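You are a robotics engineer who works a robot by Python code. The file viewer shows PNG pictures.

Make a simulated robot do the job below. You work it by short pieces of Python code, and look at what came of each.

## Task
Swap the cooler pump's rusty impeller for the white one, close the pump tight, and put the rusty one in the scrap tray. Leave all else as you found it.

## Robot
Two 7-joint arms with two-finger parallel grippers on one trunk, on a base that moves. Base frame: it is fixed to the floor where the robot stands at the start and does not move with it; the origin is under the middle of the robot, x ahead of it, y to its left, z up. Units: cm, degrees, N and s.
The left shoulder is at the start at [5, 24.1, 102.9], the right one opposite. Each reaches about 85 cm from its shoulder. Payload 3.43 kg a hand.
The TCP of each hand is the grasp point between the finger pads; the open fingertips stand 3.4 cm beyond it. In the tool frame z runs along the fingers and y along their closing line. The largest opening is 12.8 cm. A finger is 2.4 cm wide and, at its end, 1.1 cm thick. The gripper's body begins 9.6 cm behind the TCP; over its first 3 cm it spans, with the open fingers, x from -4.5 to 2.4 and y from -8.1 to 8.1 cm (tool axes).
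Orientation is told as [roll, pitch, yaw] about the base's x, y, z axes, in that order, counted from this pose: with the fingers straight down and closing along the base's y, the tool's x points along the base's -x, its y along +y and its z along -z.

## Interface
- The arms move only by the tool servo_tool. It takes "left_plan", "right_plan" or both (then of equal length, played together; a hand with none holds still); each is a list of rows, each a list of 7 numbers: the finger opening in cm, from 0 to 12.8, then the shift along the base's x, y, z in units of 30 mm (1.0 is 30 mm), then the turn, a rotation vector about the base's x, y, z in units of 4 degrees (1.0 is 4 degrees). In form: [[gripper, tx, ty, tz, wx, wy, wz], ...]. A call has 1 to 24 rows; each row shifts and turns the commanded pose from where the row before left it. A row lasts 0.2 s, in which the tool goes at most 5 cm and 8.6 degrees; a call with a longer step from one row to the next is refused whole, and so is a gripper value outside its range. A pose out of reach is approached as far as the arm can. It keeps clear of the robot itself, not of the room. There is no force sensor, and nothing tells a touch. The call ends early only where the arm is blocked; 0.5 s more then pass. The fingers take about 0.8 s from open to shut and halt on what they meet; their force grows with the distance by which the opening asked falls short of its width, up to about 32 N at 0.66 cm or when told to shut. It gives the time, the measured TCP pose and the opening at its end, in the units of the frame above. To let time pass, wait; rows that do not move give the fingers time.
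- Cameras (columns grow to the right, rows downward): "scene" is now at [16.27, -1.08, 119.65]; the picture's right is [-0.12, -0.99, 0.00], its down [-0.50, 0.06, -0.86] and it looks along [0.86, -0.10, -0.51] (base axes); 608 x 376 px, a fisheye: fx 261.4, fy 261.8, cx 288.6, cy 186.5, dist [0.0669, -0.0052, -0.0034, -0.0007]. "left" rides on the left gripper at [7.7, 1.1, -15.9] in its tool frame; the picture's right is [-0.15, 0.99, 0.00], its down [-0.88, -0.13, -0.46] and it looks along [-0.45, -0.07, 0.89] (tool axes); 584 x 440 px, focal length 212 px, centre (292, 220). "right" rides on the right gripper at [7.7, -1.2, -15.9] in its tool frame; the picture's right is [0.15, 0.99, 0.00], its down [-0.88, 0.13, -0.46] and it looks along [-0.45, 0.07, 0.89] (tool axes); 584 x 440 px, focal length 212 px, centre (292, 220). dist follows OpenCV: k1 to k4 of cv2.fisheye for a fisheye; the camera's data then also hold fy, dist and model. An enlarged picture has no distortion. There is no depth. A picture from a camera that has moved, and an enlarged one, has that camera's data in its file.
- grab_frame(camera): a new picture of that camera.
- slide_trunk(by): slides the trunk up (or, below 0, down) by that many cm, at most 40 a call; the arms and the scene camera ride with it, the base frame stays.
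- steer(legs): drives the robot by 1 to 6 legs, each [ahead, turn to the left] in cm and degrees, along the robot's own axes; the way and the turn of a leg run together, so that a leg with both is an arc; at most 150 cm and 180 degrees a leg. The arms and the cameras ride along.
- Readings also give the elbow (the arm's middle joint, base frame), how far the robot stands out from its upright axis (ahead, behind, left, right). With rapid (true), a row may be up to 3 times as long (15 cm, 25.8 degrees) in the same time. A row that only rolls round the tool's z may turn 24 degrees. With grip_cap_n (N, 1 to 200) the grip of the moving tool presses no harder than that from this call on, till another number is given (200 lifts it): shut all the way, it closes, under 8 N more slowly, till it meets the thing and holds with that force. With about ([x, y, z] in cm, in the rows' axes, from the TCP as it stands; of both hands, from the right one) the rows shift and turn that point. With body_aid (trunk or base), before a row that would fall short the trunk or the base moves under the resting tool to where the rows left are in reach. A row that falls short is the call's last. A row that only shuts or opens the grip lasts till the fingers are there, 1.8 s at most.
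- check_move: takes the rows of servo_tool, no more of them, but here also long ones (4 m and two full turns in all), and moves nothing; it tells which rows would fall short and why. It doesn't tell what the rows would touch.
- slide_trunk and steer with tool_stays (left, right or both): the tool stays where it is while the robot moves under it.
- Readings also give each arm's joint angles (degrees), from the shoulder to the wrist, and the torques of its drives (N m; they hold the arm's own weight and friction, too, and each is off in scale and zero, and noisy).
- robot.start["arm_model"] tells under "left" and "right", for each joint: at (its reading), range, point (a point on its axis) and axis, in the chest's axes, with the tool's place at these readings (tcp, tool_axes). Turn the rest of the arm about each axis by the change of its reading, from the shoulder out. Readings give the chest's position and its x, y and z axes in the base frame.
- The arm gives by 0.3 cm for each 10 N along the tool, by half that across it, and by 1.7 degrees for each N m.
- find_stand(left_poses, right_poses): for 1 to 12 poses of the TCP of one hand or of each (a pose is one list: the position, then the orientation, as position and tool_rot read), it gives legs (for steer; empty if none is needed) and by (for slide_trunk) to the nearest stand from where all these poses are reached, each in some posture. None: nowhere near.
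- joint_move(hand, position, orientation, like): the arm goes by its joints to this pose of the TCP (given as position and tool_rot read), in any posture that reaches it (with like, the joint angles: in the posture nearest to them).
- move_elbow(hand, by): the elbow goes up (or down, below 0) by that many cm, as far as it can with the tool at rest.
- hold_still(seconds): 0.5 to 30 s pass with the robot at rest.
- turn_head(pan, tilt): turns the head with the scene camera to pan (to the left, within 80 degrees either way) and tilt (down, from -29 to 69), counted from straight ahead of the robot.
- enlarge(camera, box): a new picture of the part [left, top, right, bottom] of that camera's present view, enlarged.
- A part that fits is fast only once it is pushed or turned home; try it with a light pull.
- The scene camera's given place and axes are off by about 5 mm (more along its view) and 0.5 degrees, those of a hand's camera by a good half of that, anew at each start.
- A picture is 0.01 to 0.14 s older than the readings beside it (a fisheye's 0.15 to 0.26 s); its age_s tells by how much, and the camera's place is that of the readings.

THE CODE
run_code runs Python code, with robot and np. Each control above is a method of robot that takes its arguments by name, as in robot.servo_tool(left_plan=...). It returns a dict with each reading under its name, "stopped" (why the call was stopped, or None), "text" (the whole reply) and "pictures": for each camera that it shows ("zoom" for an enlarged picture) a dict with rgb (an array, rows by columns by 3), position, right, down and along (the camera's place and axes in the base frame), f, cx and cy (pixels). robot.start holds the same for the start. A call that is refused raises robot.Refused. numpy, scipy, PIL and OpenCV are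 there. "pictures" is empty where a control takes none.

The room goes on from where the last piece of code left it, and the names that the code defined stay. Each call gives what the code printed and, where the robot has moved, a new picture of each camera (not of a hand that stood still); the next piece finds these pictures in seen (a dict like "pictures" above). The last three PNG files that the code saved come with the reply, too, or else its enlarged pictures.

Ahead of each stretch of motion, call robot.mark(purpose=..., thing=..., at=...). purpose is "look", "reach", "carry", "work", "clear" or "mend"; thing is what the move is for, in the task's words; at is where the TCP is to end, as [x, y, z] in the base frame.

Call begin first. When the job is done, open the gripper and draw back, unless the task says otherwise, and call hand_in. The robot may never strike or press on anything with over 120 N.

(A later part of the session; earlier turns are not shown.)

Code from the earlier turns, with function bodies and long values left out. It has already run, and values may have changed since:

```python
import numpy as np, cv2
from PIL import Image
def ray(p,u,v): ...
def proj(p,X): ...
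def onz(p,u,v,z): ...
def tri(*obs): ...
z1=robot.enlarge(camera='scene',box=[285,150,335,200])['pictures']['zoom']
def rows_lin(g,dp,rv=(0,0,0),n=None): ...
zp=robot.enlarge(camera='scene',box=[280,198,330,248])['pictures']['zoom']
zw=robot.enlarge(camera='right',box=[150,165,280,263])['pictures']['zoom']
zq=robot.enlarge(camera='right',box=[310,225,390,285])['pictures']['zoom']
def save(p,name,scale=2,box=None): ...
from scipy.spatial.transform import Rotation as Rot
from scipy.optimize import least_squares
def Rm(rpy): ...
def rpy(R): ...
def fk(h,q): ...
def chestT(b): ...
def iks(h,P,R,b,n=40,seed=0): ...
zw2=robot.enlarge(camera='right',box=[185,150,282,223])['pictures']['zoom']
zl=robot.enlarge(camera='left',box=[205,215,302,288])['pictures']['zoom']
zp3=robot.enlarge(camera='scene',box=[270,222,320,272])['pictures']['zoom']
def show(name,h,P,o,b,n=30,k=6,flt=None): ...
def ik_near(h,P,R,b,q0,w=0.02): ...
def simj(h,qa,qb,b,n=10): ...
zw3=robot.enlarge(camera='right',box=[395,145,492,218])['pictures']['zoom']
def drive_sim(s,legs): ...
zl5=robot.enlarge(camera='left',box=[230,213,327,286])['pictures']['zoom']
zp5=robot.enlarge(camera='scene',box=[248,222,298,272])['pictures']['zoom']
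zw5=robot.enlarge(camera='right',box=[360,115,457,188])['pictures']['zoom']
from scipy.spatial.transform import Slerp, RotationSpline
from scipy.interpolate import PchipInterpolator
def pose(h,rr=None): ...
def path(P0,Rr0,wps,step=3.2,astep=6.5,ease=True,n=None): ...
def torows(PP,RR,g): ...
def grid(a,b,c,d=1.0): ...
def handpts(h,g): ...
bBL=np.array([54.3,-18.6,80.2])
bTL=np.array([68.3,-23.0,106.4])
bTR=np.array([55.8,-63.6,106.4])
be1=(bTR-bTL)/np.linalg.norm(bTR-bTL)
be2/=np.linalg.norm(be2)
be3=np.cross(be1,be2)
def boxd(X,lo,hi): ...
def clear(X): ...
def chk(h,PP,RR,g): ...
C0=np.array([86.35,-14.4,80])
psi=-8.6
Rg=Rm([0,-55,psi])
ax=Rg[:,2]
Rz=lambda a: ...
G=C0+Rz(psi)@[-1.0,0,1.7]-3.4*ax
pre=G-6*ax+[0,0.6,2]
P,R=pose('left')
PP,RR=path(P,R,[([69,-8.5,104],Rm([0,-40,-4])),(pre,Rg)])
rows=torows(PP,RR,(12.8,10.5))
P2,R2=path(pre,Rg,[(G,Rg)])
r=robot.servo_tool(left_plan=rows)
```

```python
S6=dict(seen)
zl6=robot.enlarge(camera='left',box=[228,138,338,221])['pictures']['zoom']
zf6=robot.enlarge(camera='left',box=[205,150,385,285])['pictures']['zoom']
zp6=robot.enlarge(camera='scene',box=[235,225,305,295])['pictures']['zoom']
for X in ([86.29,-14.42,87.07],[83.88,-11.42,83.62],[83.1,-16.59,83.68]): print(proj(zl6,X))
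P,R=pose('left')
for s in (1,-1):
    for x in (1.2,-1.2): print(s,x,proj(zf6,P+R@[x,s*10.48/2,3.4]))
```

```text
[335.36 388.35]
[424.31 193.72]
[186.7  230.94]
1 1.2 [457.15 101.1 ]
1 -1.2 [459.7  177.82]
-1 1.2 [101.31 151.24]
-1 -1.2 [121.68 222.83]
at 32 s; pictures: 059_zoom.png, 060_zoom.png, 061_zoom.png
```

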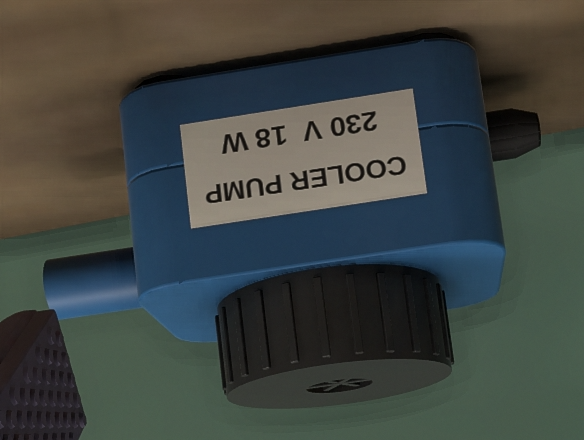

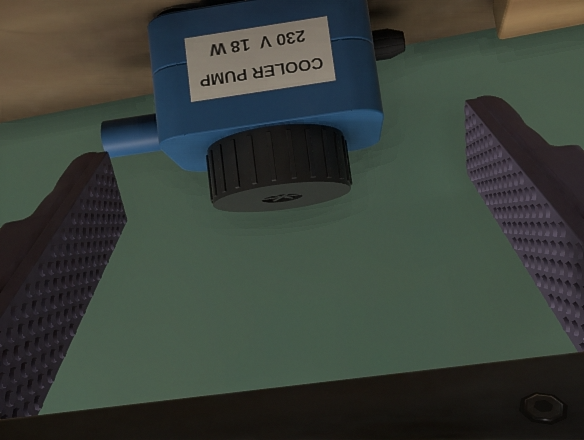

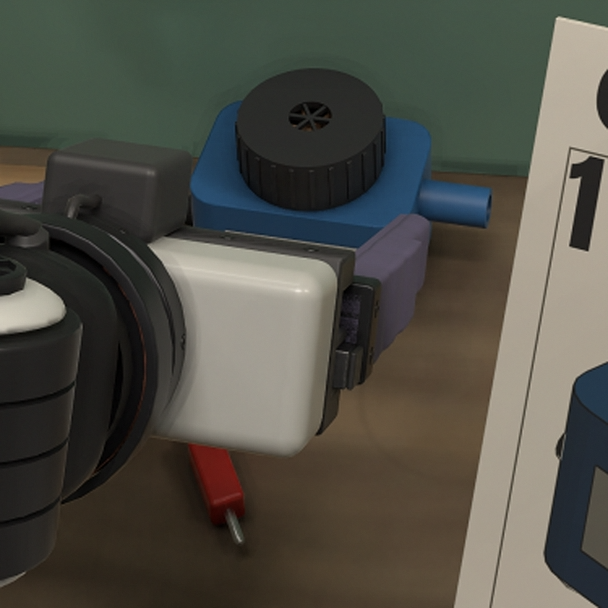

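```python
def corr(p,o):
    """apply mount offset o (3 transl in cam axes, 3 rot deg)"""
    M=np.c_[p['right'],p['down'],p['along']]
    U,_,Vt=np.linalg.svd(M);M=U@Vt
    M2=M@Rot.from_rotvec(o[3:6],degrees=True).as_matrix()
    q=dict(p);q['position']=np.array(p['position'])+M@o[:3];q['right'],q['down'],q['along']=M2.T
    return q
obs={ # name: [(cam, pic, u, v)]
'cap':[('s',z1,269,184),('s',zp,293,226),('s',zp3,286,220),('s',zp5,278,220),('s',zp6,310,116),('l',zl,289,331),('l',zl5,283,337),('l',zl6,339,386),('r',zq,315,277)],
'TL':[('s',z1,190,310),('s',zp,224,342),('s',zp3,211,356),('s',zp5,187,344),('l',zl,344,238),('l',zl5,346,255),('l',zl6,427,193),('r',zq,381,186)],
'TR':[('s',z1,344,312),('s',zp,360,344),('s',zp3,366,354),('s',zp5,336,365),('l',zl,240,244),('l',zl5,242,242),('l',zl6,191,228),('r',zq,264,156)],
'BL':[('s',z1,189,372),('s',zp,222,391),('s',zp3,212,409),('s',zp5,190,396),('l',zl,350,210),('l',zl5,347,226),('l',zl6,413,88)],
'BR':[('s',z1,341,375),('s',zp,357,393),('s',zp3,363,405),('s',zp5,336,417),('l',zl,248,217),('l',zl5,246,214),('l',zl6,180,125),('r',zq,252,124)],
'pipe':[('s',z1,461,275),('s',zp,464,299),('s',zp3,480,290),('s',zp5,472,321),('s',zp6,489,207),('l',zl,165,295),('l',zl5,153,280),('l',zl6,48,290),('r',zq,144,190)],
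'gland':[('s',z1,107,326),('s',zp,149,338),('s',zp3,127,346),('l',zl,413,255),('l',zl5,395,281),('l',zl6,539,129)],
'imp':[('r',zw2,284,225),('r',zw3,252,191),('r',zw5,280,160)],
'wc':[('r',zw,360,317),('r',zw2,383,371),('r',zw3,411,48),('r',zw5,464,66)],
'wc2':[('r',zw,368,156),('r',zw2,390,125),('r',zw5,163,48)],
}
fixed=[('l',zf6,u,v,P+R@np.array(t)) for (u,v),t in [((468,100),[1.2,5.3,3.4]),((470,177),[-1.2,5.3,3.4]),((107,152),[1.2,-5.3,3.4]),((127,220),[-1.2,-5.3,3.4])]]
names=list(obs)
X0=np.array([tri(*[o[1:] for o in obs[n]])[0] for n in names])
ci={'s':0,'l':1,'r':2}
def res(v):
    O=v[:18].reshape(3,6);X=v[18:].reshape(-1,3);out=[]
    for n,x in zip(names,X):
        for c,p,u,w in obs[n]:
            dist=np.linalg.norm(x-p['position']);sig=np.hypot(1.2,p['f']*(0.06/dist+0.0012))
            out+=list((proj(corr(p,O[ci[c]]),x)-[u,w])/sig)
    for c,p,u,w,x in fixed: out+=list((proj(corr(p,O[ci[c]]),x)-[u,w])/3)
    out+=list(O[0]/[.4,.4,.7,.4,.4,.4])+list(O[1]/[.2,.2,.35,.25,.25,.25])+list(O[2]/[.2,.2,.35,.25,.25,.25])
    return np.array(out)
s=least_squares(res,np.r_[np.zeros(18),X0.ravel()])
OFF=s.x[:18].reshape(3,6);print(OFF,np.sqrt(np.mean(s.fun**2)))
XX=dict(zip(names,s.x[18:].reshape(-1,3)))
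for n in names: print(n,XX[n])
dv=(XX['TL']+XX['BL']-XX['TR']-XX['BR']);print('yaw',np.degrees(np.arctan2(-dv[0],dv[1])));dv=XX['gland']-XX['pipe'];print(np.degrees(np.arctan2(-dv[0],dv[1])))
for n in names[:7]: print(n,Rz(8.6)@(XX[n]-[*XX['cap'][:2],80]))
```

```text
[[ 0.1  -0.    0.37  0.31 -0.   -0.21]
 [-0.25  0.05  0.05  0.07  0.05  0.01]
 [-0.1  -0.03 -0.    0.08 -0.   -0.05]] 0.34668551945959886
cap [ 86.18 -14.55  87.05]
TL [ 83.73 -11.57  83.65]
TR [ 82.98 -16.7   83.66]
BL [ 83.67 -11.56  81.29]
BR [ 82.95 -16.7   81.3 ]
pipe [ 85.2  -21.26  83.75]
gland [87.   -9.06 81.47]
imp [ 77.5  -54.78  85.39]
wc [ 86.08 -51.69  80.86]
wc2 [ 74.09 -51.21  81.36]
yaw -8.175526291601194
-8.389740014234805
cap [0.   0.   7.05]
TL [-2.87  2.58  3.65]
TR [-2.85 -2.61  3.66]
BL [-2.93  2.59  1.29]
BR [-2.87 -2.6   1.3 ]
pipe [ 0.03 -6.78  3.75]
gland [-0.01  5.55  1.47]
at 32 s; pictures: none, as the robot has not moved
```

```python
C0=np.array([86.18,-14.55,80]);psi=-8.3
Rg=Rm([0,-55,psi]);ax=Rg[:,2]
G=C0+Rz(psi)@[-0.85,0,1.8]-3.4*ax
P,R=pose('left')
PP,RR=path(P,R,[(G-3*ax+[0,0,-0.2],Rg),(G,Rg)],step=1.6)
print(G,chk('left',PP,RR,10.4))
r=robot.servo_tool(left_plan=torows(PP,RR,(10.48,10.0)))
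def brief(h,rr=None):
    rr=rr or r
    print(h,rr[h+'_position'],rr[h+'_tool_rot'],'open',rr[h+'_opening'],'q',rr[h+'_joint angles'],'tau',rr[h+'_joint torques'],'elb',rr[h+'_elbow'],'chest z',rr['chest position'][2],'stopped',rr['stopped'])
    for l in rr['text'].split('\n'):
        if 'short' in l or 'block' in l or 'allow' in l: print('   ',l)
brief('left')
zf7=robot.enlarge(camera='left',box=[205,135,385,270])['pictures']['zoom']
zp7=robot.enlarge(camera='scene',box=[245,222,305,282])['pictures']['zoom']
```

```text
[ 82.58 -14.03  83.75] {'board': (2.0, 3), 'table': (0.8, 7), 'wall': (3.3, 7), 'box': (3.0, 3), 'motor': (3.0, 2), 'shaft': (9.9, 7), 'red': (4.2, 5), 'black': (3.4, 5), 'tray': (21.0, 3)}
left [82.76, -14.16, 83.91] [-0.3, -54.6, -8.2] open 10.01 q [70.4, -1.0, -111.7, 41.5, 25.3, -24.8, 82.4] tau [18.31, -1.1, 4.01, -0.39, -0.43, 0.2, 0.01] elb [41.48, 2.92, 111.96] chest z 122.87 stopped None
    left joints allow a turn about the tool's z of: [290.0, -160.0]
at 34 s; pictures: scene, left, 063_zoom.png, 064_zoom.png
```

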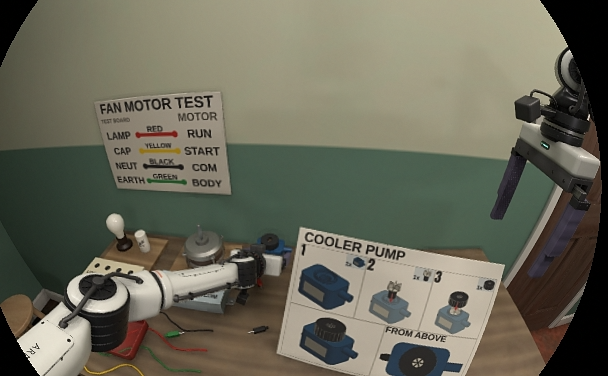

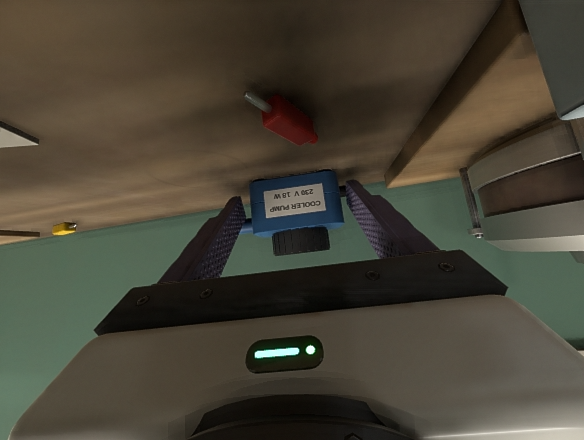

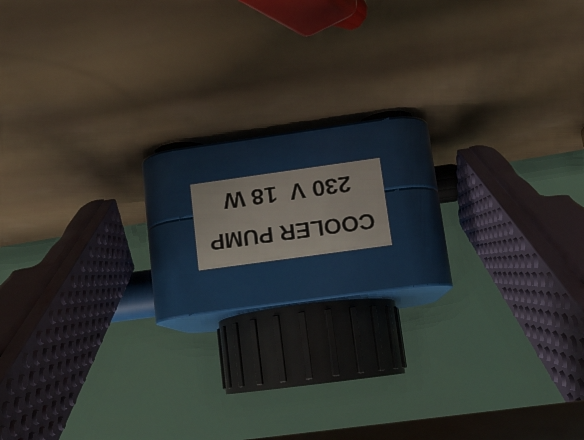

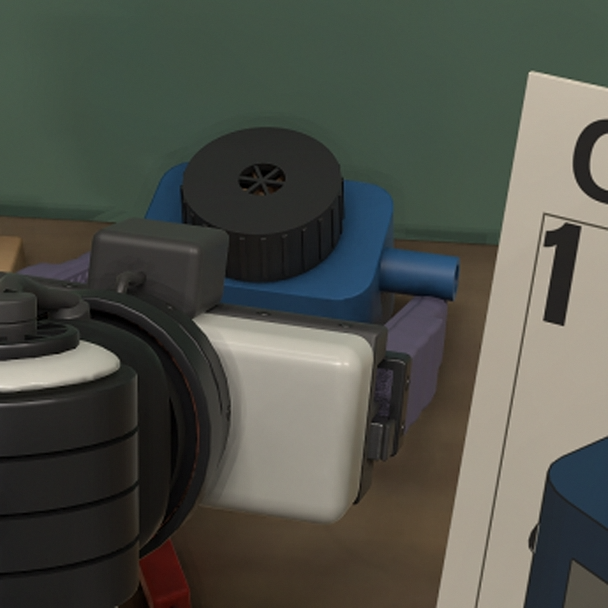

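```python
print([proj(corr(zf7,OFF[1]),XX[n]) for n in ('TL','TR','BL','BR')],proj(corr(zp7,OFF[0]),XX['cap']))
robot.mark(purpose='reach',thing='cooler pump',at=[float(x) for x in G])
r=robot.servo_tool(left_plan=[[0,0,0,0,0,0,0]])
brief('left')
zf8=robot.enlarge(camera='left',box=[225,150,365,255])['pictures']['zoom']
zp8=robot.enlarge(camera='scene',box=[245,222,305,282])['pictures']['zoom']
```

```text
[array([401.61, 243.01]), array([206.96, 269.23]), array([389.23, 155.8 ]), array([197.92, 183.82])] [261.43 181.99]
left [82.82, -14.11, 83.96] [-0.3, -54.6, -8.2] open 8.36 q [70.4, -0.8, -111.6, 41.6, 25.2, -24.8, 82.4] tau [17.84, -1.12, 3.72, -0.71, -0.4, 0.24, -0.01] elb [41.48, 2.92, 111.96] chest z 122.87 stopped None
    left joints allow a turn about the tool's z of: [290.0, -160.0]
at 35 s; pictures: scene, left, 067_zoom.png, 068_zoom.png
```

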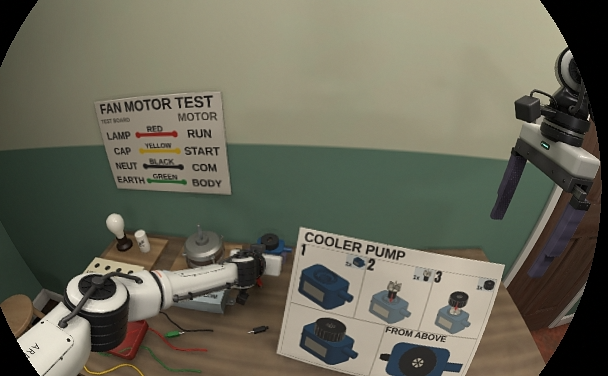

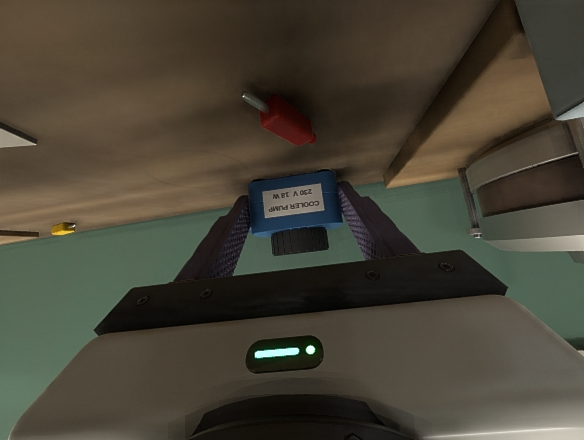

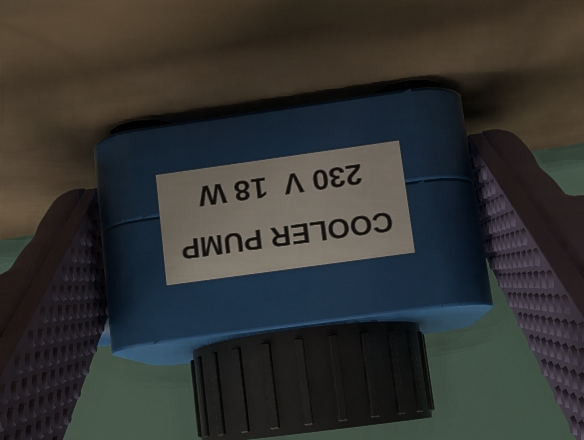

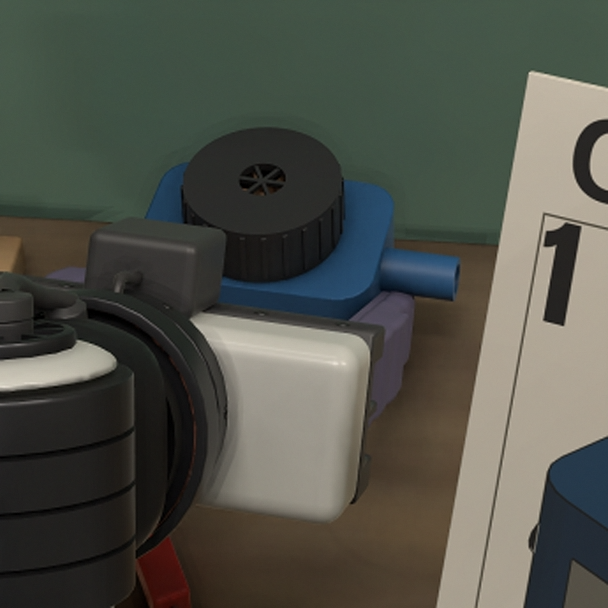

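```python
GP,GR=pose('left')   # grasp pose at the pump's home
T_pump=GR.T@(C0-GP); R_pump=GR.T@Rz(psi)
print(T_pump)
robot.mark(purpose='carry',thing='cooler pump',at=[45,-9,84])
r=robot.servo_tool(left_plan=[[0,0,0,.15,0,0,0],[0,-.08,.02,.3,0,0,0],[0,-.2,.05,.3,0,0,0]])
brief('left')
zf9=robot.enlarge(camera='left',box=[225,150,365,255])['pictures']['zoom']
```

```text
[1.27 0.07 5.06]
left [81.85, -13.9, 86.11] [-0.2, -54.6, -8.3] open 8.36 q [74.1, 3.2, -112.3, 51.3, 25.0, -29.4, 84.6] tau [20.67, -1.43, 6.42, -1.35, -1.05, 0.32, 0.0] elb [41.62, 5.27, 113.61] chest z 122.89 stopped None
    left joints allow a turn about the tool's z of: [290.0, -160.0]
at 36 s; pictures: scene, left, 071_zoom.png
```

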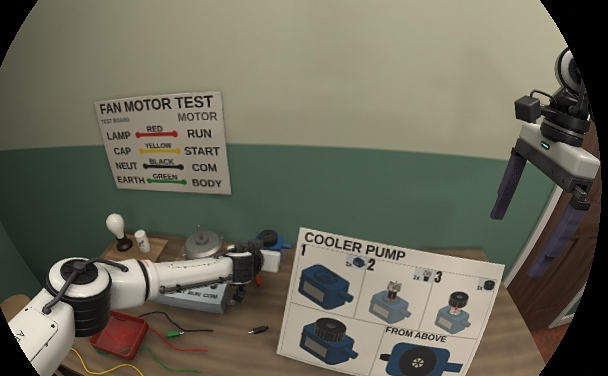

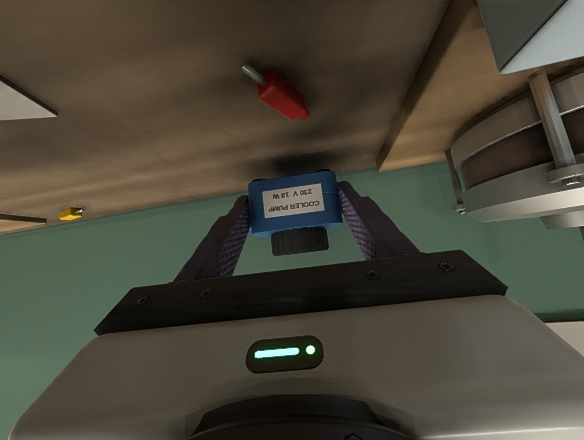

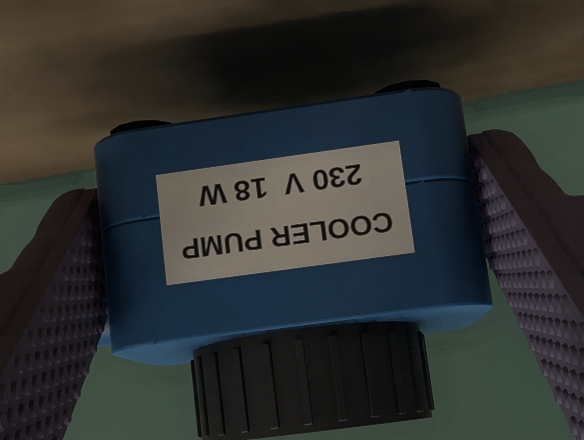

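```python
def hand_for_pump(C,yaw):
    Rp=Rz(yaw);Rh=Rp@R_pump.T
    return np.array(C,float)-Rh@T_pump,Rh
pump_pts=np.vstack([grid((-2.9,2.9),(-4.2,4.2),(0,7)),grid((-.7,.7),(-6.8,5.6),(1,4.4))])
def chkp(PP,RR):
    out={}
    for i,(P,R) in enumerate(zip(PP,RR)):
        for k,v in clear((pump_pts@R_pump.T+T_pump)@R.T+P).items():
            if k not in out or v<out[k][0]: out[k]=(round(float(v),1),i)
    return out
CW=np.array([46.5,-10,80]);yW=-55
P,R=pose('left')
wps=[hand_for_pump([79,-11.8,86.5],-11),hand_for_pump([66,-9.2,88],-22),hand_for_pump([53,-9,86],-45),hand_for_pump(CW+[0,0,1.3],yW)]
PP,RR=path(P,R,wps,step=2.8,astep=5)
rows=torows(PP,RR,0)
print(len(rows),chk('left',PP,RR,8.4),chkp(PP,RR),wps[-1][0])
print(robot.check_move(left_plan=rows)['text'])
```

```text
19 {'board': (2.9, 1), 'table': (2.3, 19), 'wall': (4.1, 0), 'box': (3.3, 1), 'motor': (2.4, 2), 'shaft': (9.9, 1), 'red': (5.2, 0), 'black': (5.3, 0), 'tray': (10.5, 19)} {'board': (4.7, 11), 'table': (1.3, 19), 'wall': (1.5, 0), 'box': (2.5, 12), 'motor': (3.4, 8), 'shaft': (10.5, 5), 'red': (3.3, 1), 'black': (5.1, 16), 'tray': (18.2, 14)} [44.52 -7.25 85.26]
every row is in reach
at 36 s; pictures: scene
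```

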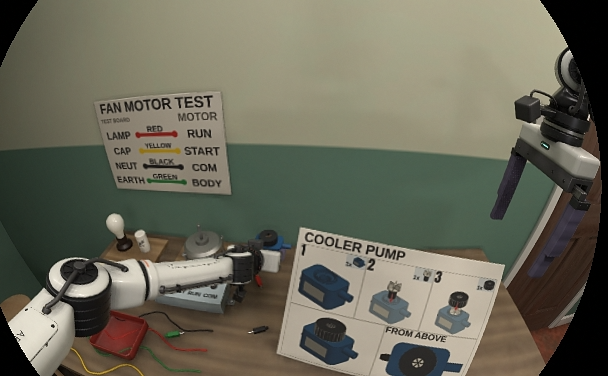

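```python
robot.mark(purpose='carry',thing='cooler pump',at=[44.5,-7.3,84.0])
r=robot.servo_tool(left_plan=rows)
brief('left')
r=robot.turn_head(pan=8,tilt=60)
print(r['head pan, tilt'])
brief('left')
```

```text
left [44.62, -7.29, 85.2] [0.0, -54.5, -55.1] open 8.36 q [66.8, 64.5, -118.2, 122.5, -16.5, -8.0, 71.3] tau [9.94, 1.76, 5.82, 5.06, -0.13, 0.63, -0.06] elb [21.42, 29.84, 116.39] chest z 122.98 stopped None
    left joints allow a turn about the tool's z of: [300.0, -240.0]
[8.1, 60.1]
left [44.64, -7.25, 85.09] [-0.4, -54.6, -54.5] open 8.36 q [65.9, 64.6, -117.3, 122.1, -16.8, -7.5, 71.5] tau [9.76, 2.4, 6.03, 4.7, -0.2, 0.69, -0.03] elb [21.52, 29.96, 116.21] chest z 122.98 stopped None
at 42 s; pictures: scene, left
```

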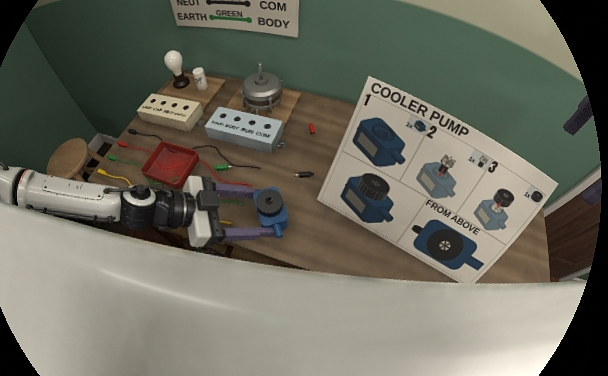

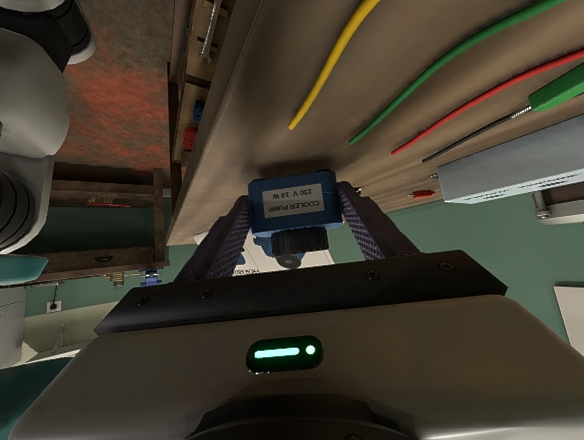

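```python
P,R=pose('left')
Pt,Rt=hand_for_pump(CW+[0,0,-0.03],yW)
PP,RR=path(P,R,[(Pt,Rt)],n=4)
r=robot.servo_tool(left_plan=torows(PP,RR,0))
brief('left');print(Pt,rpy(Rt))
zf10=robot.enlarge(camera='left',box=[225,160,365,265])['pictures']['zoom']
zp10=robot.enlarge(camera='scene',box=[240,180,305,245])['pictures']['zoom']
P,R=pose('left');Cp=P+R@T_pump;print(Cp,Rot.from_matrix(R@R_pump).as_euler('xyz',degrees=True))
print(proj(corr(zp10,OFF[0]),Cp+R@R_pump@[0,0,7.05]))
```

```text
left [44.46, -7.19, 84.06] [-0.1, -54.7, -55.3] open 8.36 q [61.8, 64.4, -114.3, 120.3, -18.8, -6.4, 71.5] tau [9.06, 2.41, 6.04, 4.82, -0.25, 0.66, -0.02] elb [21.04, 29.68, 115.22] chest z 122.98 stopped None
    left joints allow a turn about the tool's z of: [300.0, -240.0]
[44.52 -7.25 83.93] [ -0.3 -54.6 -54.9]
[46.44 -9.95 80.11] [  0.12  -0.1  -55.24]
[275.35 230.13]
at 43 s; pictures: scene, left, 079_zoom.png, 080_zoom.png
```

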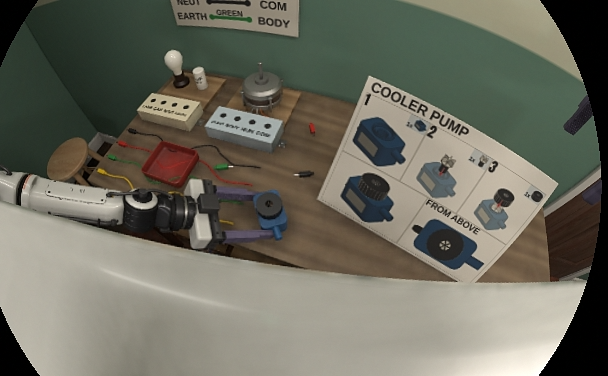

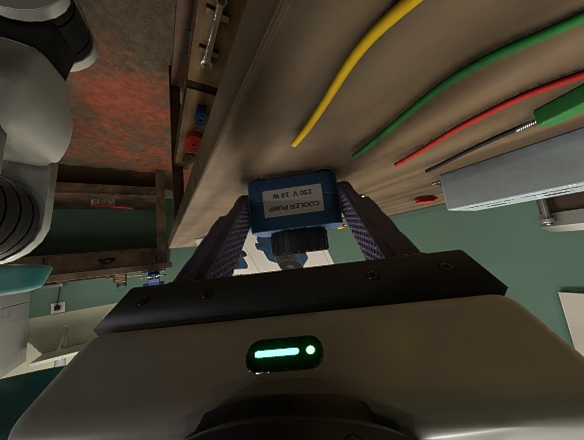

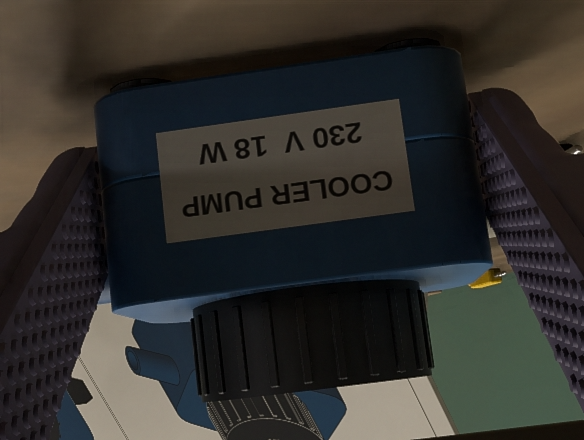

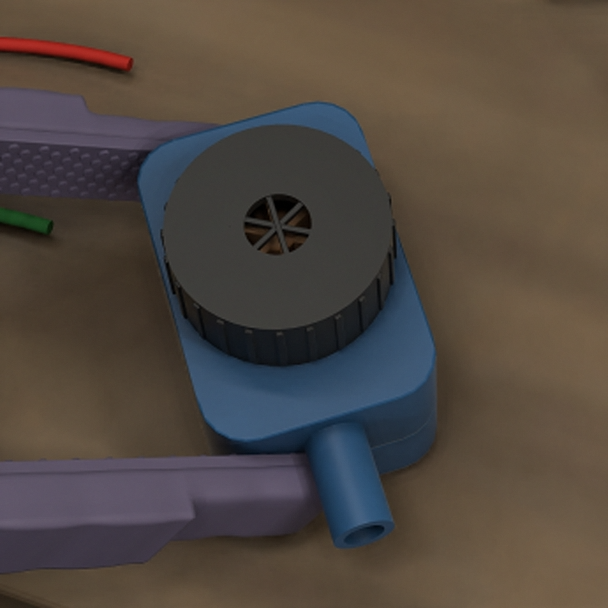

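```python
capC=np.array([46.5,-10.0,87.1])
P,R=pose('right')
wps=[([46,-38,113],Rm([0,0,-150])),([46.3,-17,103],Rm([0,0,-205])),([46.5,-10,94],Rm([0,0,-230]))]
PP,RR=path(P,R,wps,step=3.6,astep=7.2)
rows=torows(PP,RR,(12.8,7.6))
print(len(rows),chk('right',PP,RR,11))
t=robot.check_move(right_plan=rows)['text'];print(t)
if t.startswith('every'):
    robot.mark(purpose='reach',thing='pump cap',at=[46.5,-10,88.9])
    r=robot.servo_tool(right_plan=rows)
    brief('right');brief('left')
```

```text
23 {'board': (8.0, 4), 'table': (10.6, 23), 'wall': (29.4, 0), 'box': (11.6, 23), 'motor': (20.5, 23), 'shaft': (30.1, 23), 'red': (23.1, 23), 'black': (11.9, 23), 'tray': (20.3, 23)}
every row is in reach
right [46.51, -9.93, 93.93] [-0.2, -0.2, 130.0] open 7.59 q [113.8, -10.1, -122.7, 91.1, -62.4, 55.7, 144.3] tau [9.76, 1.98, 6.63, -2.42, -0.05, -0.06, -0.04] elb [46.37, -35.56, 133.26] chest z 122.46 stopped None
    right joints allow a turn about the tool's z of: [30.0, -320.0]
left [44.45, -7.18, 84.05] [-0.1, -54.7, -55.3] open 8.36 q [64.0, 64.7, -115.9, 121.3, -17.9, -6.7, 71.3] tau [9.64, 2.52, 5.92, 5.0, -0.19, 0.69, -0.01] elb [21.06, 30.08, 115.16] chest z 122.46 stopped None
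    right joints allow a turn about the tool's z of: [30.0, -320.0]
at 49 s; pictures: scene, right
```

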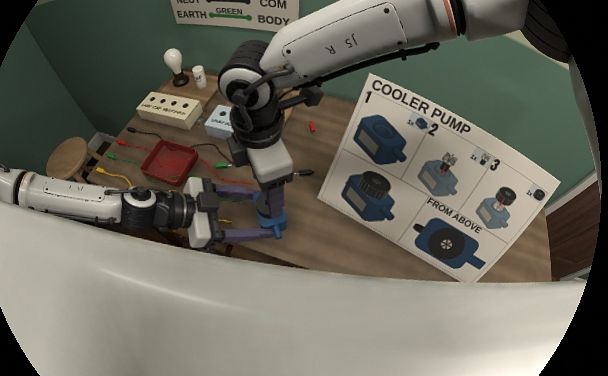

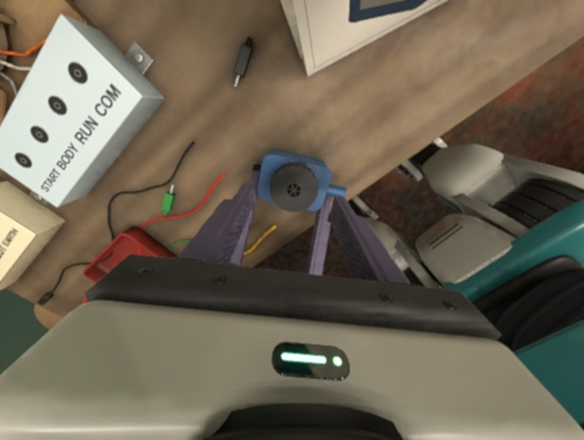

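```python
zr11=robot.enlarge(camera='right',box=[235,145,355,235])['pictures']['zoom']
P,R=pose('right')
print(proj(corr(zr11,OFF[2]),capC))
for s in (1,-1):
    for x in (1.2,-1.2): print(s,x,proj(corr(zr11,OFF[2]),P+R@[x,s*(7.59/2+.06),3.4]))
print(onz(corr(zp10,OFF[0]),278,225,87.1))
```

```text
[279.27 221.23]
1 1.2 [476.86 251.06]
1 -1.2 [449.76 358.3 ]
-1 1.2 [ 87.11 195.19]
-1 -1.2 [ 79.3 308. ]
[46.6  -9.95 87.1 ]
at 49 s; pictures: 085_zoom.png
```

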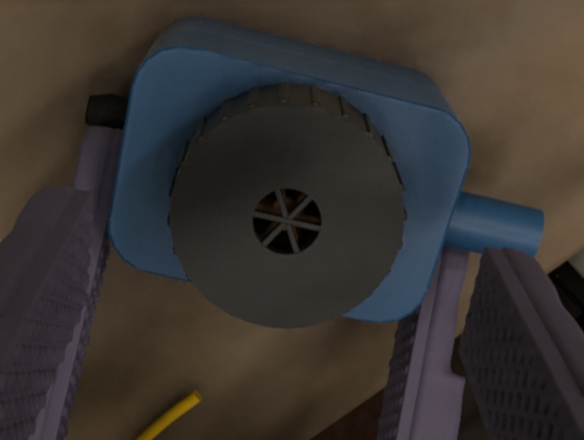

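```python
AX=np.array([46.45,-10.03])
P,R=pose('right')
PP,RR=path(P,R,[([*AX,88.85],Rm([0,0,110]))],n=6)
r=robot.servo_tool(right_plan=torows(PP,RR,(7.6,7.0)))
brief('right')
r=robot.servo_tool(right_plan=[[0,0,0,0,0,0,0]])
brief('right');brief('left')
za=robot.enlarge(camera='right',box=[235,165,355,255])['pictures']['zoom']
def twist(deg,dz=0,rate=12,g=0,ramp=True):
    n=max(2,int(np.ceil(abs(deg)/rate)));w=np.ones(n+(2 if ramp else 0))
    if ramp: w[0]=w[-1]=.35;w[1]=w[-2]=.75
    w/=w.sum()
    return [[g,0,0,float(dz*x/3),0,0,float(deg*x/4)] for x in w]
robot.mark(purpose='work',thing='pump cap',at=[*map(float,AX),88.9])
r=robot.servo_tool(right_plan=twist(45,0.04,rate=7))
brief('right');brief('left')
zb_=robot.enlarge(camera='right',box=[235,165,355,255])['pictures']['zoom']
zc=robot.enlarge(camera='left',box=[225,160,365,265])['pictures']['zoom']
```

```text
right [46.3, -9.94, 88.91] [0.2, 0.2, 109.8] open 7.03 q [110.2, -14.6, -129.6, 88.4, -62.0, 49.3, 164.0] tau [10.3, 1.73, 6.17, -1.82, -0.12, -0.08, -0.03] elb [46.39, -33.13, 131.25] chest z 122.46 stopped None
    right joints allow a turn about the tool's z of: [10.0, -340.0]
right [46.3, -9.95, 88.89] [0.3, 0.1, 109.9] open 5.17 q [110.1, -14.5, -129.6, 88.4, -62.0, 49.3, 163.9] tau [9.98, 2.12, 5.68, -2.26, -0.29, -0.01, 0.03] elb [46.31, -33.17, 131.27] chest z 122.46 stopped None
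    right joints allow a turn about the tool's z of: [10.0, -340.0]
left [44.47, -7.19, 84.03] [-0.3, -54.6, -55.2] open 8.36 q [64.1, 64.7, -116.1, 121.3, -17.8, -6.8, 71.3] tau [9.86, 2.07, 5.39, 5.07, -0.13, 0.8, -0.06] elb [21.06, 30.08, 115.16] chest z 122.46 stopped None
    right joints allow a turn about the tool's z of: [10.0, -340.0]
right [46.29, -9.95, 88.91] [0.2, 0.2, 155.3] open 5.17 q [103.3, -9.7, -122.1, 88.5, -73.4, 57.4, 123.1] tau [9.96, 1.45, 7.14, -1.74, -0.4, 0.06, -0.06] elb [48.02, -35.18, 128.45] chest z 122.42 stopped None
    right joints allow a turn about the tool's z of: [50.0, -290.0]
left [44.47, -7.19, 84.03] [-0.2, -54.6, -55.1] open 8.36 q [64.2, 64.7, -116.1, 121.4, -17.7, -6.9, 71.4] tau [9.14, 2.38, 5.8, 5.22, -0.33, 0.84, -0.08] elb [21.06, 30.08, 115.16] chest z 122.42 stopped None
    right joints allow a turn about the tool's z of: [50.0, -290.0]
at 54 s; pictures: scene, right, 088_zoom.png, 090_zoom.png, 091_zoom.png
```

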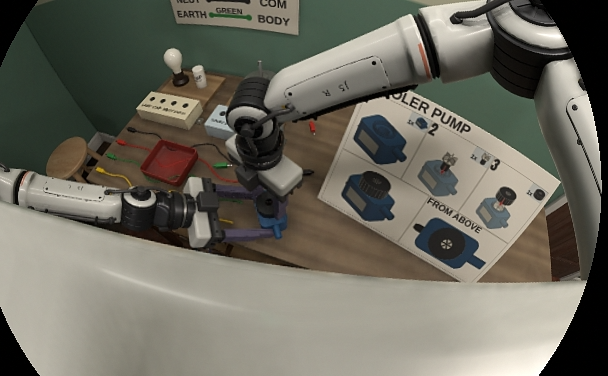

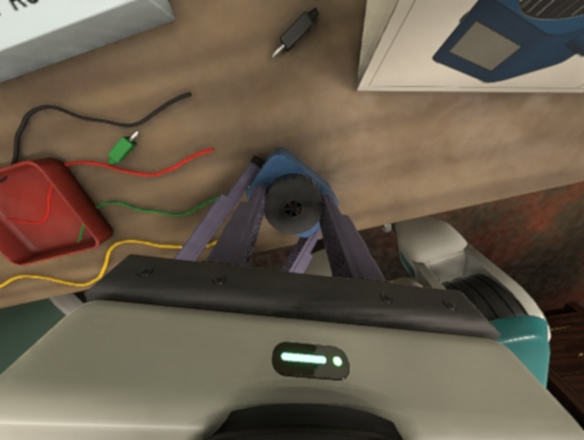

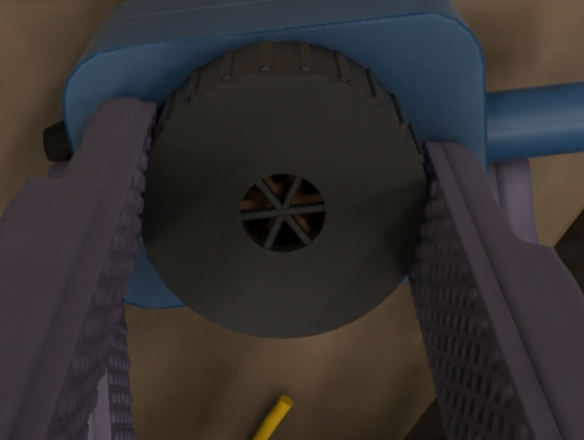

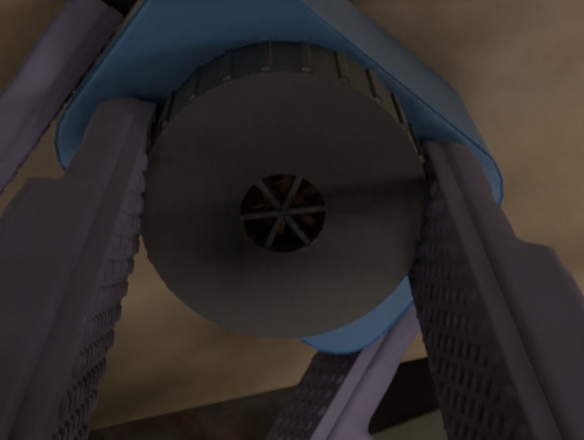

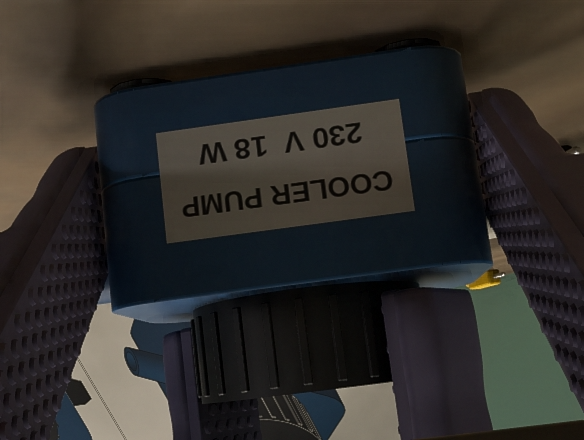

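```python
rows=twist(275,0.25,rate=15)
t=robot.check_move(right_plan=rows)['text'];print(len(rows),t)
if t.startswith('every'):
    r=robot.servo_tool(right_plan=rows)
    brief('right');brief('left')
    zb_=robot.enlarge(camera='right',box=[235,165,355,255])['pictures']['zoom']
    zc2=robot.enlarge(camera='left',box=[225,160,365,265])['pictures']['zoom']
```

```text
21 every row is in reach
right [46.37, -9.93, 89.02] [0.3, 0.2, 70.1] open 5.17 q [92.6, -4.3, -111.0, 88.4, -86.2, 69.0, -150.0] tau [10.45, -0.18, 8.25, -0.52, -0.03, -0.03, 0.09] elb [49.55, -37.97, 123.26] chest z 122.62 stopped None
    right joints allow a turn about the tool's z of: [330.0, -20.0]
left [44.45, -7.2, 84.06] [-0.4, -54.7, -55.1] open 8.36 q [63.1, 64.6, -115.3, 120.9, -18.2, -6.5, 71.4] tau [9.91, 2.24, 6.03, 4.63, -0.16, 0.74, -0.06] elb [21.02, 29.69, 115.06] chest z 122.62 stopped None
    right joints allow a turn about the tool's z of: [330.0, -20.0]
at 59 s; pictures: scene, right, 095_zoom.png, 096_zoom.png
```

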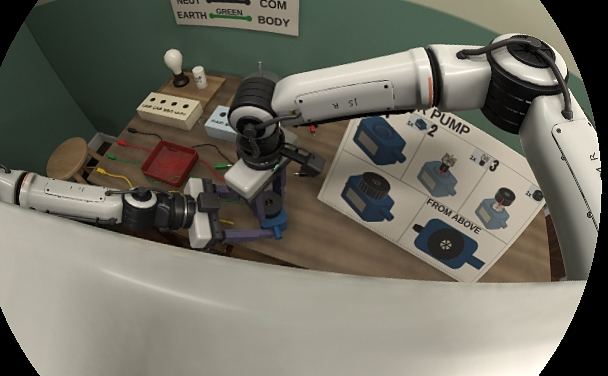

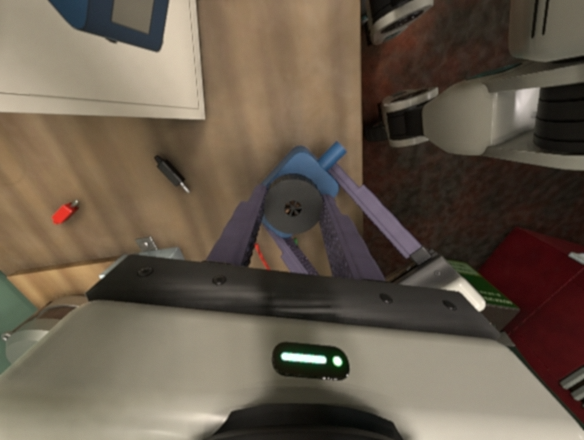

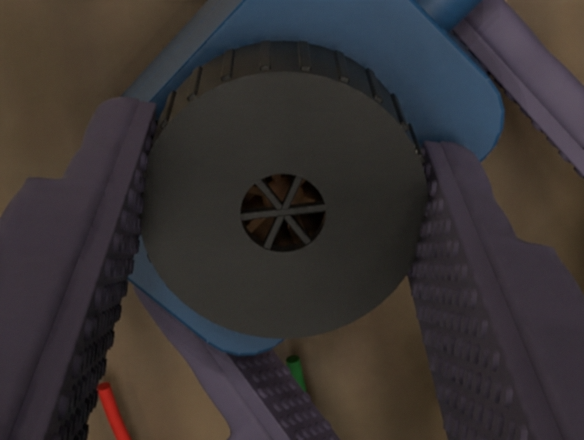

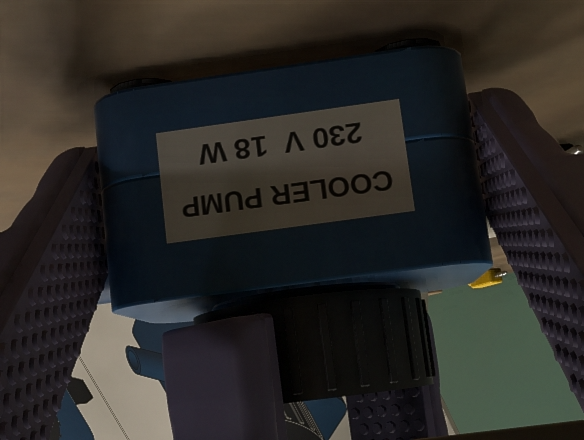

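```python
zg0=robot.enlarge(camera='left',box=[255,212,345,279])['pictures']['zoom']
r=robot.servo_tool(right_plan=[[0,0,0,.05,0,0,1.0],[0,0,0,.06,0,0,1.0]])
brief('right');brief('left')
zg1=robot.enlarge(camera='left',box=[255,212,345,279])['pictures']['zoom']
def bright(p,name,g=2.5):
    Image.fromarray((255*np.clip((p['rgb']/255.*g),0,1)**0.8).astype('uint8')).save(name)
bright(zg0,'a.png');bright(zg1,'b.png')
```

```text
right [46.39, -10.07, 89.24] [0.1, 0.1, 77.8] open 5.17 q [92.7, -4.2, -110.8, 88.7, -86.4, 69.3, -157.2] tau [10.99, -0.24, 9.97, -0.37, 0.35, 0.25, -0.01] elb [49.68, -37.82, 123.2] chest z 122.62 stopped None
    right joints allow a turn about the tool's z of: [330.0, -10.0]
left [44.49, -7.33, 84.05] [-0.2, -54.8, -55.3] open 8.36 q [62.9, 64.7, -115.0, 121.1, -18.4, -6.5, 71.4] tau [8.18, 3.64, 5.04, 3.02, -0.12, 0.23, 0.01] elb [20.9, 29.8, 115.12] chest z 122.62 stopped None
    right joints allow a turn about the tool's z of: [330.0, -10.0]
at 60 s; pictures: scene, right, a.png, b.png
```

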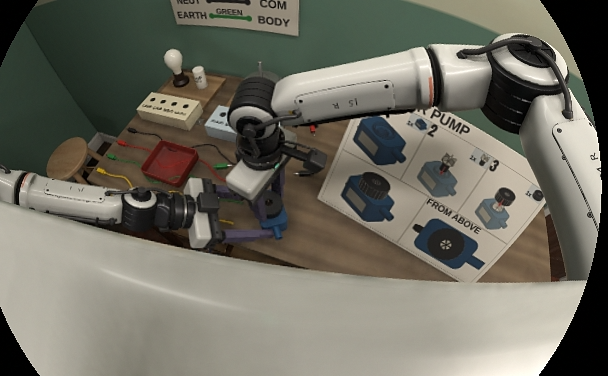

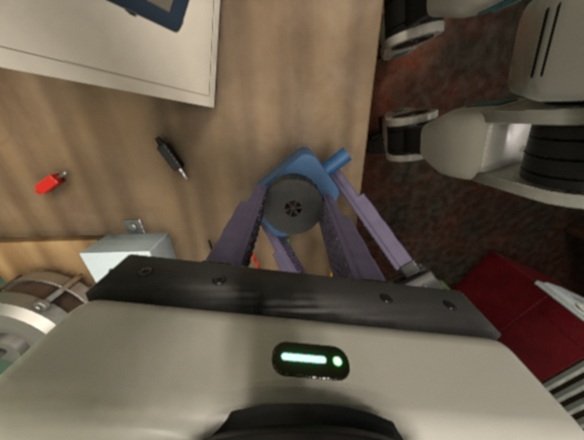

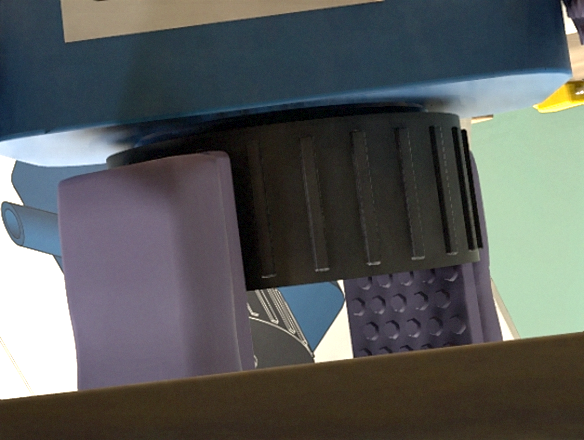

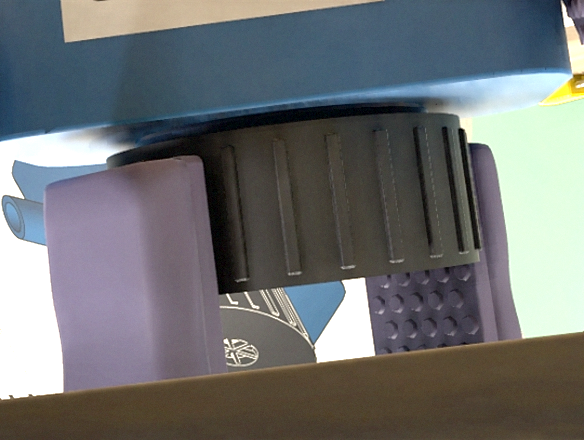

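```python
r=robot.servo_tool(right_plan=[[0,0,0,-.11,0,0,0],[6.7,0,0,0,0,0,0],[6.7,0,0,0,0,0,0]])
brief('right')
assert r['right_opening']>6.3
rows=twist(-326,-0.05,rate=22,g=6.7)
r=robot.servo_tool(right_plan=rows)
brief('right')
r=robot.servo_tool(right_plan=[[0,0,0,0,0,0,0]])
brief('right')
y_start2=r['right_tool_rot'][2]
zg2=robot.enlarge(camera='left',box=[255,212,345,279])['pictures']['zoom']
rows=twist(180,0.16,rate=15)
r=robot.servo_tool(right_plan=rows)
brief('right');brief('left')
zg3=robot.enlarge(camera='left',box=[255,212,345,279])['pictures']['zoom']
bright(zg2,'a.png');bright(zg3,'b.png')
```

```text
right [46.45, -10.01, 89.12] [0.1, 0.3, 78.3] open 6.65 q [92.5, -4.3, -110.8, 88.5, -86.6, 69.2, -157.7] tau [10.31, -0.27, 8.22, -0.59, -0.05, -0.06, 0.0] elb [49.75, -37.84, 123.23] chest z 122.62 stopped None
    right joints allow a turn about the tool's z of: [330.0, -10.0]
right [46.44, -10.03, 89.08] [0.2, 0.0, 111.8] open 6.65 q [105.6, -10.6, -124.0, 88.9, -70.1, 55.0, 165.4] tau [10.45, 0.89, 6.85, -1.46, -0.17, -0.08, -0.04] elb [48.06, -35.11, 129.27] chest z 122.36 stopped None
    right joints allow a turn about the tool's z of: [10.0, -340.0]
right [46.48, -10.03, 89.08] [0.2, 0.0, 111.8] open 5.17 q [105.6, -10.6, -124.0, 88.9, -70.1, 55.0, 165.3] tau [9.86, 1.29, 6.9, -1.24, 0.06, 0.01, 0.07] elb [48.06, -35.11, 129.27] chest z 122.36 stopped None
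    right joints allow a turn about the tool's z of: [10.0, -340.0]
right [46.26, -10.04, 89.15] [0.3, 0.3, -67.8] open 5.17 q [96.9, -5.3, -114.3, 89.7, -82.7, 65.0, -11.4] tau [10.13, 0.64, 8.27, -0.79, -0.06, 0.14, -0.03] elb [49.24, -37.45, 125.01] chest z 122.14 stopped None
    right joints allow a turn about the tool's z of: [190.0, -160.0]
left [44.4, -7.25, 84.1] [0.0, -54.8, -55.2] open 8.36 q [64.9, 64.9, -116.6, 121.8, -17.5, -7.0, 71.2] tau [8.76, 2.27, 5.82, 4.3, -0.19, 0.6, 0.01] elb [21.09, 30.0, 115.07] chest z 122.14 stopped None
    right joints allow a turn about the tool's z of: [190.0, -160.0]
at 69 s; pictures: scene, right, a.png, b.png
```

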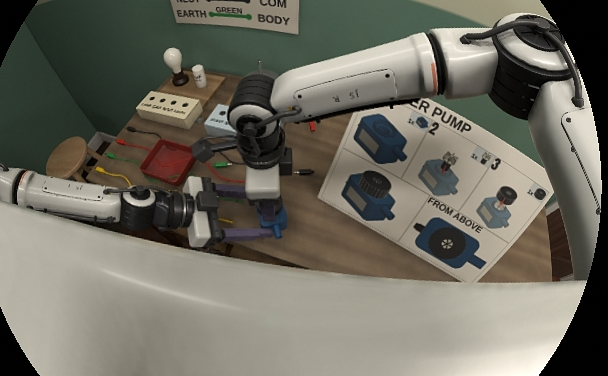

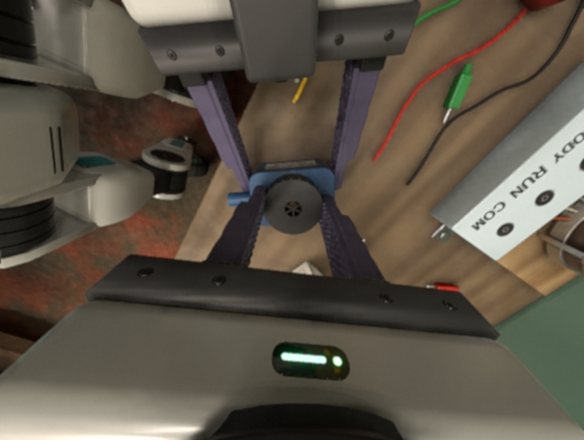

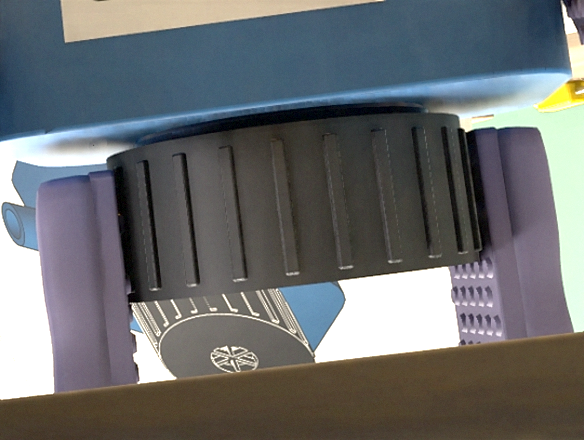

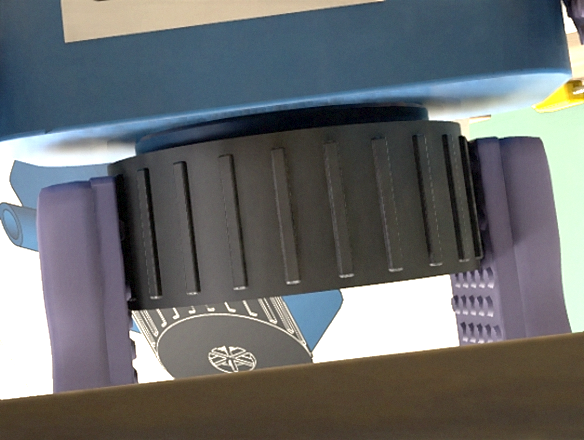

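```python
rows=twist(148,0.36,rate=15)
r=robot.servo_tool(right_plan=rows)
brief('right');brief('left')
zg4=robot.enlarge(camera='left',box=[255,212,345,279])['pictures']['zoom']
bright(zg4,'a.png')
```

```text
right [46.33, -10.06, 89.33] [0.1, 0.1, 80.0] open 5.17 q [92.5, -3.8, -109.6, 89.1, -86.9, 70.3, -159.3] tau [11.33, -0.29, 10.49, -0.17, 0.32, 0.24, -0.06] elb [49.79, -38.09, 123.01] chest z 122.37 stopped None
    right joints allow a turn about the tool's z of: [340.0, -10.0]
left [44.51, -7.13, 84.28] [0.1, -54.9, -55.5] open 8.36 q [63.7, 65.0, -115.5, 121.6, -18.1, -6.6, 71.3] tau [7.22, 4.07, 4.34, 2.26, -0.07, 0.08, 0.04] elb [21.11, 29.74, 115.13] chest z 122.37 stopped None
    right joints allow a turn about the tool's z of: [340.0, -10.0]
at 72 s; pictures: scene, right, a.png
```

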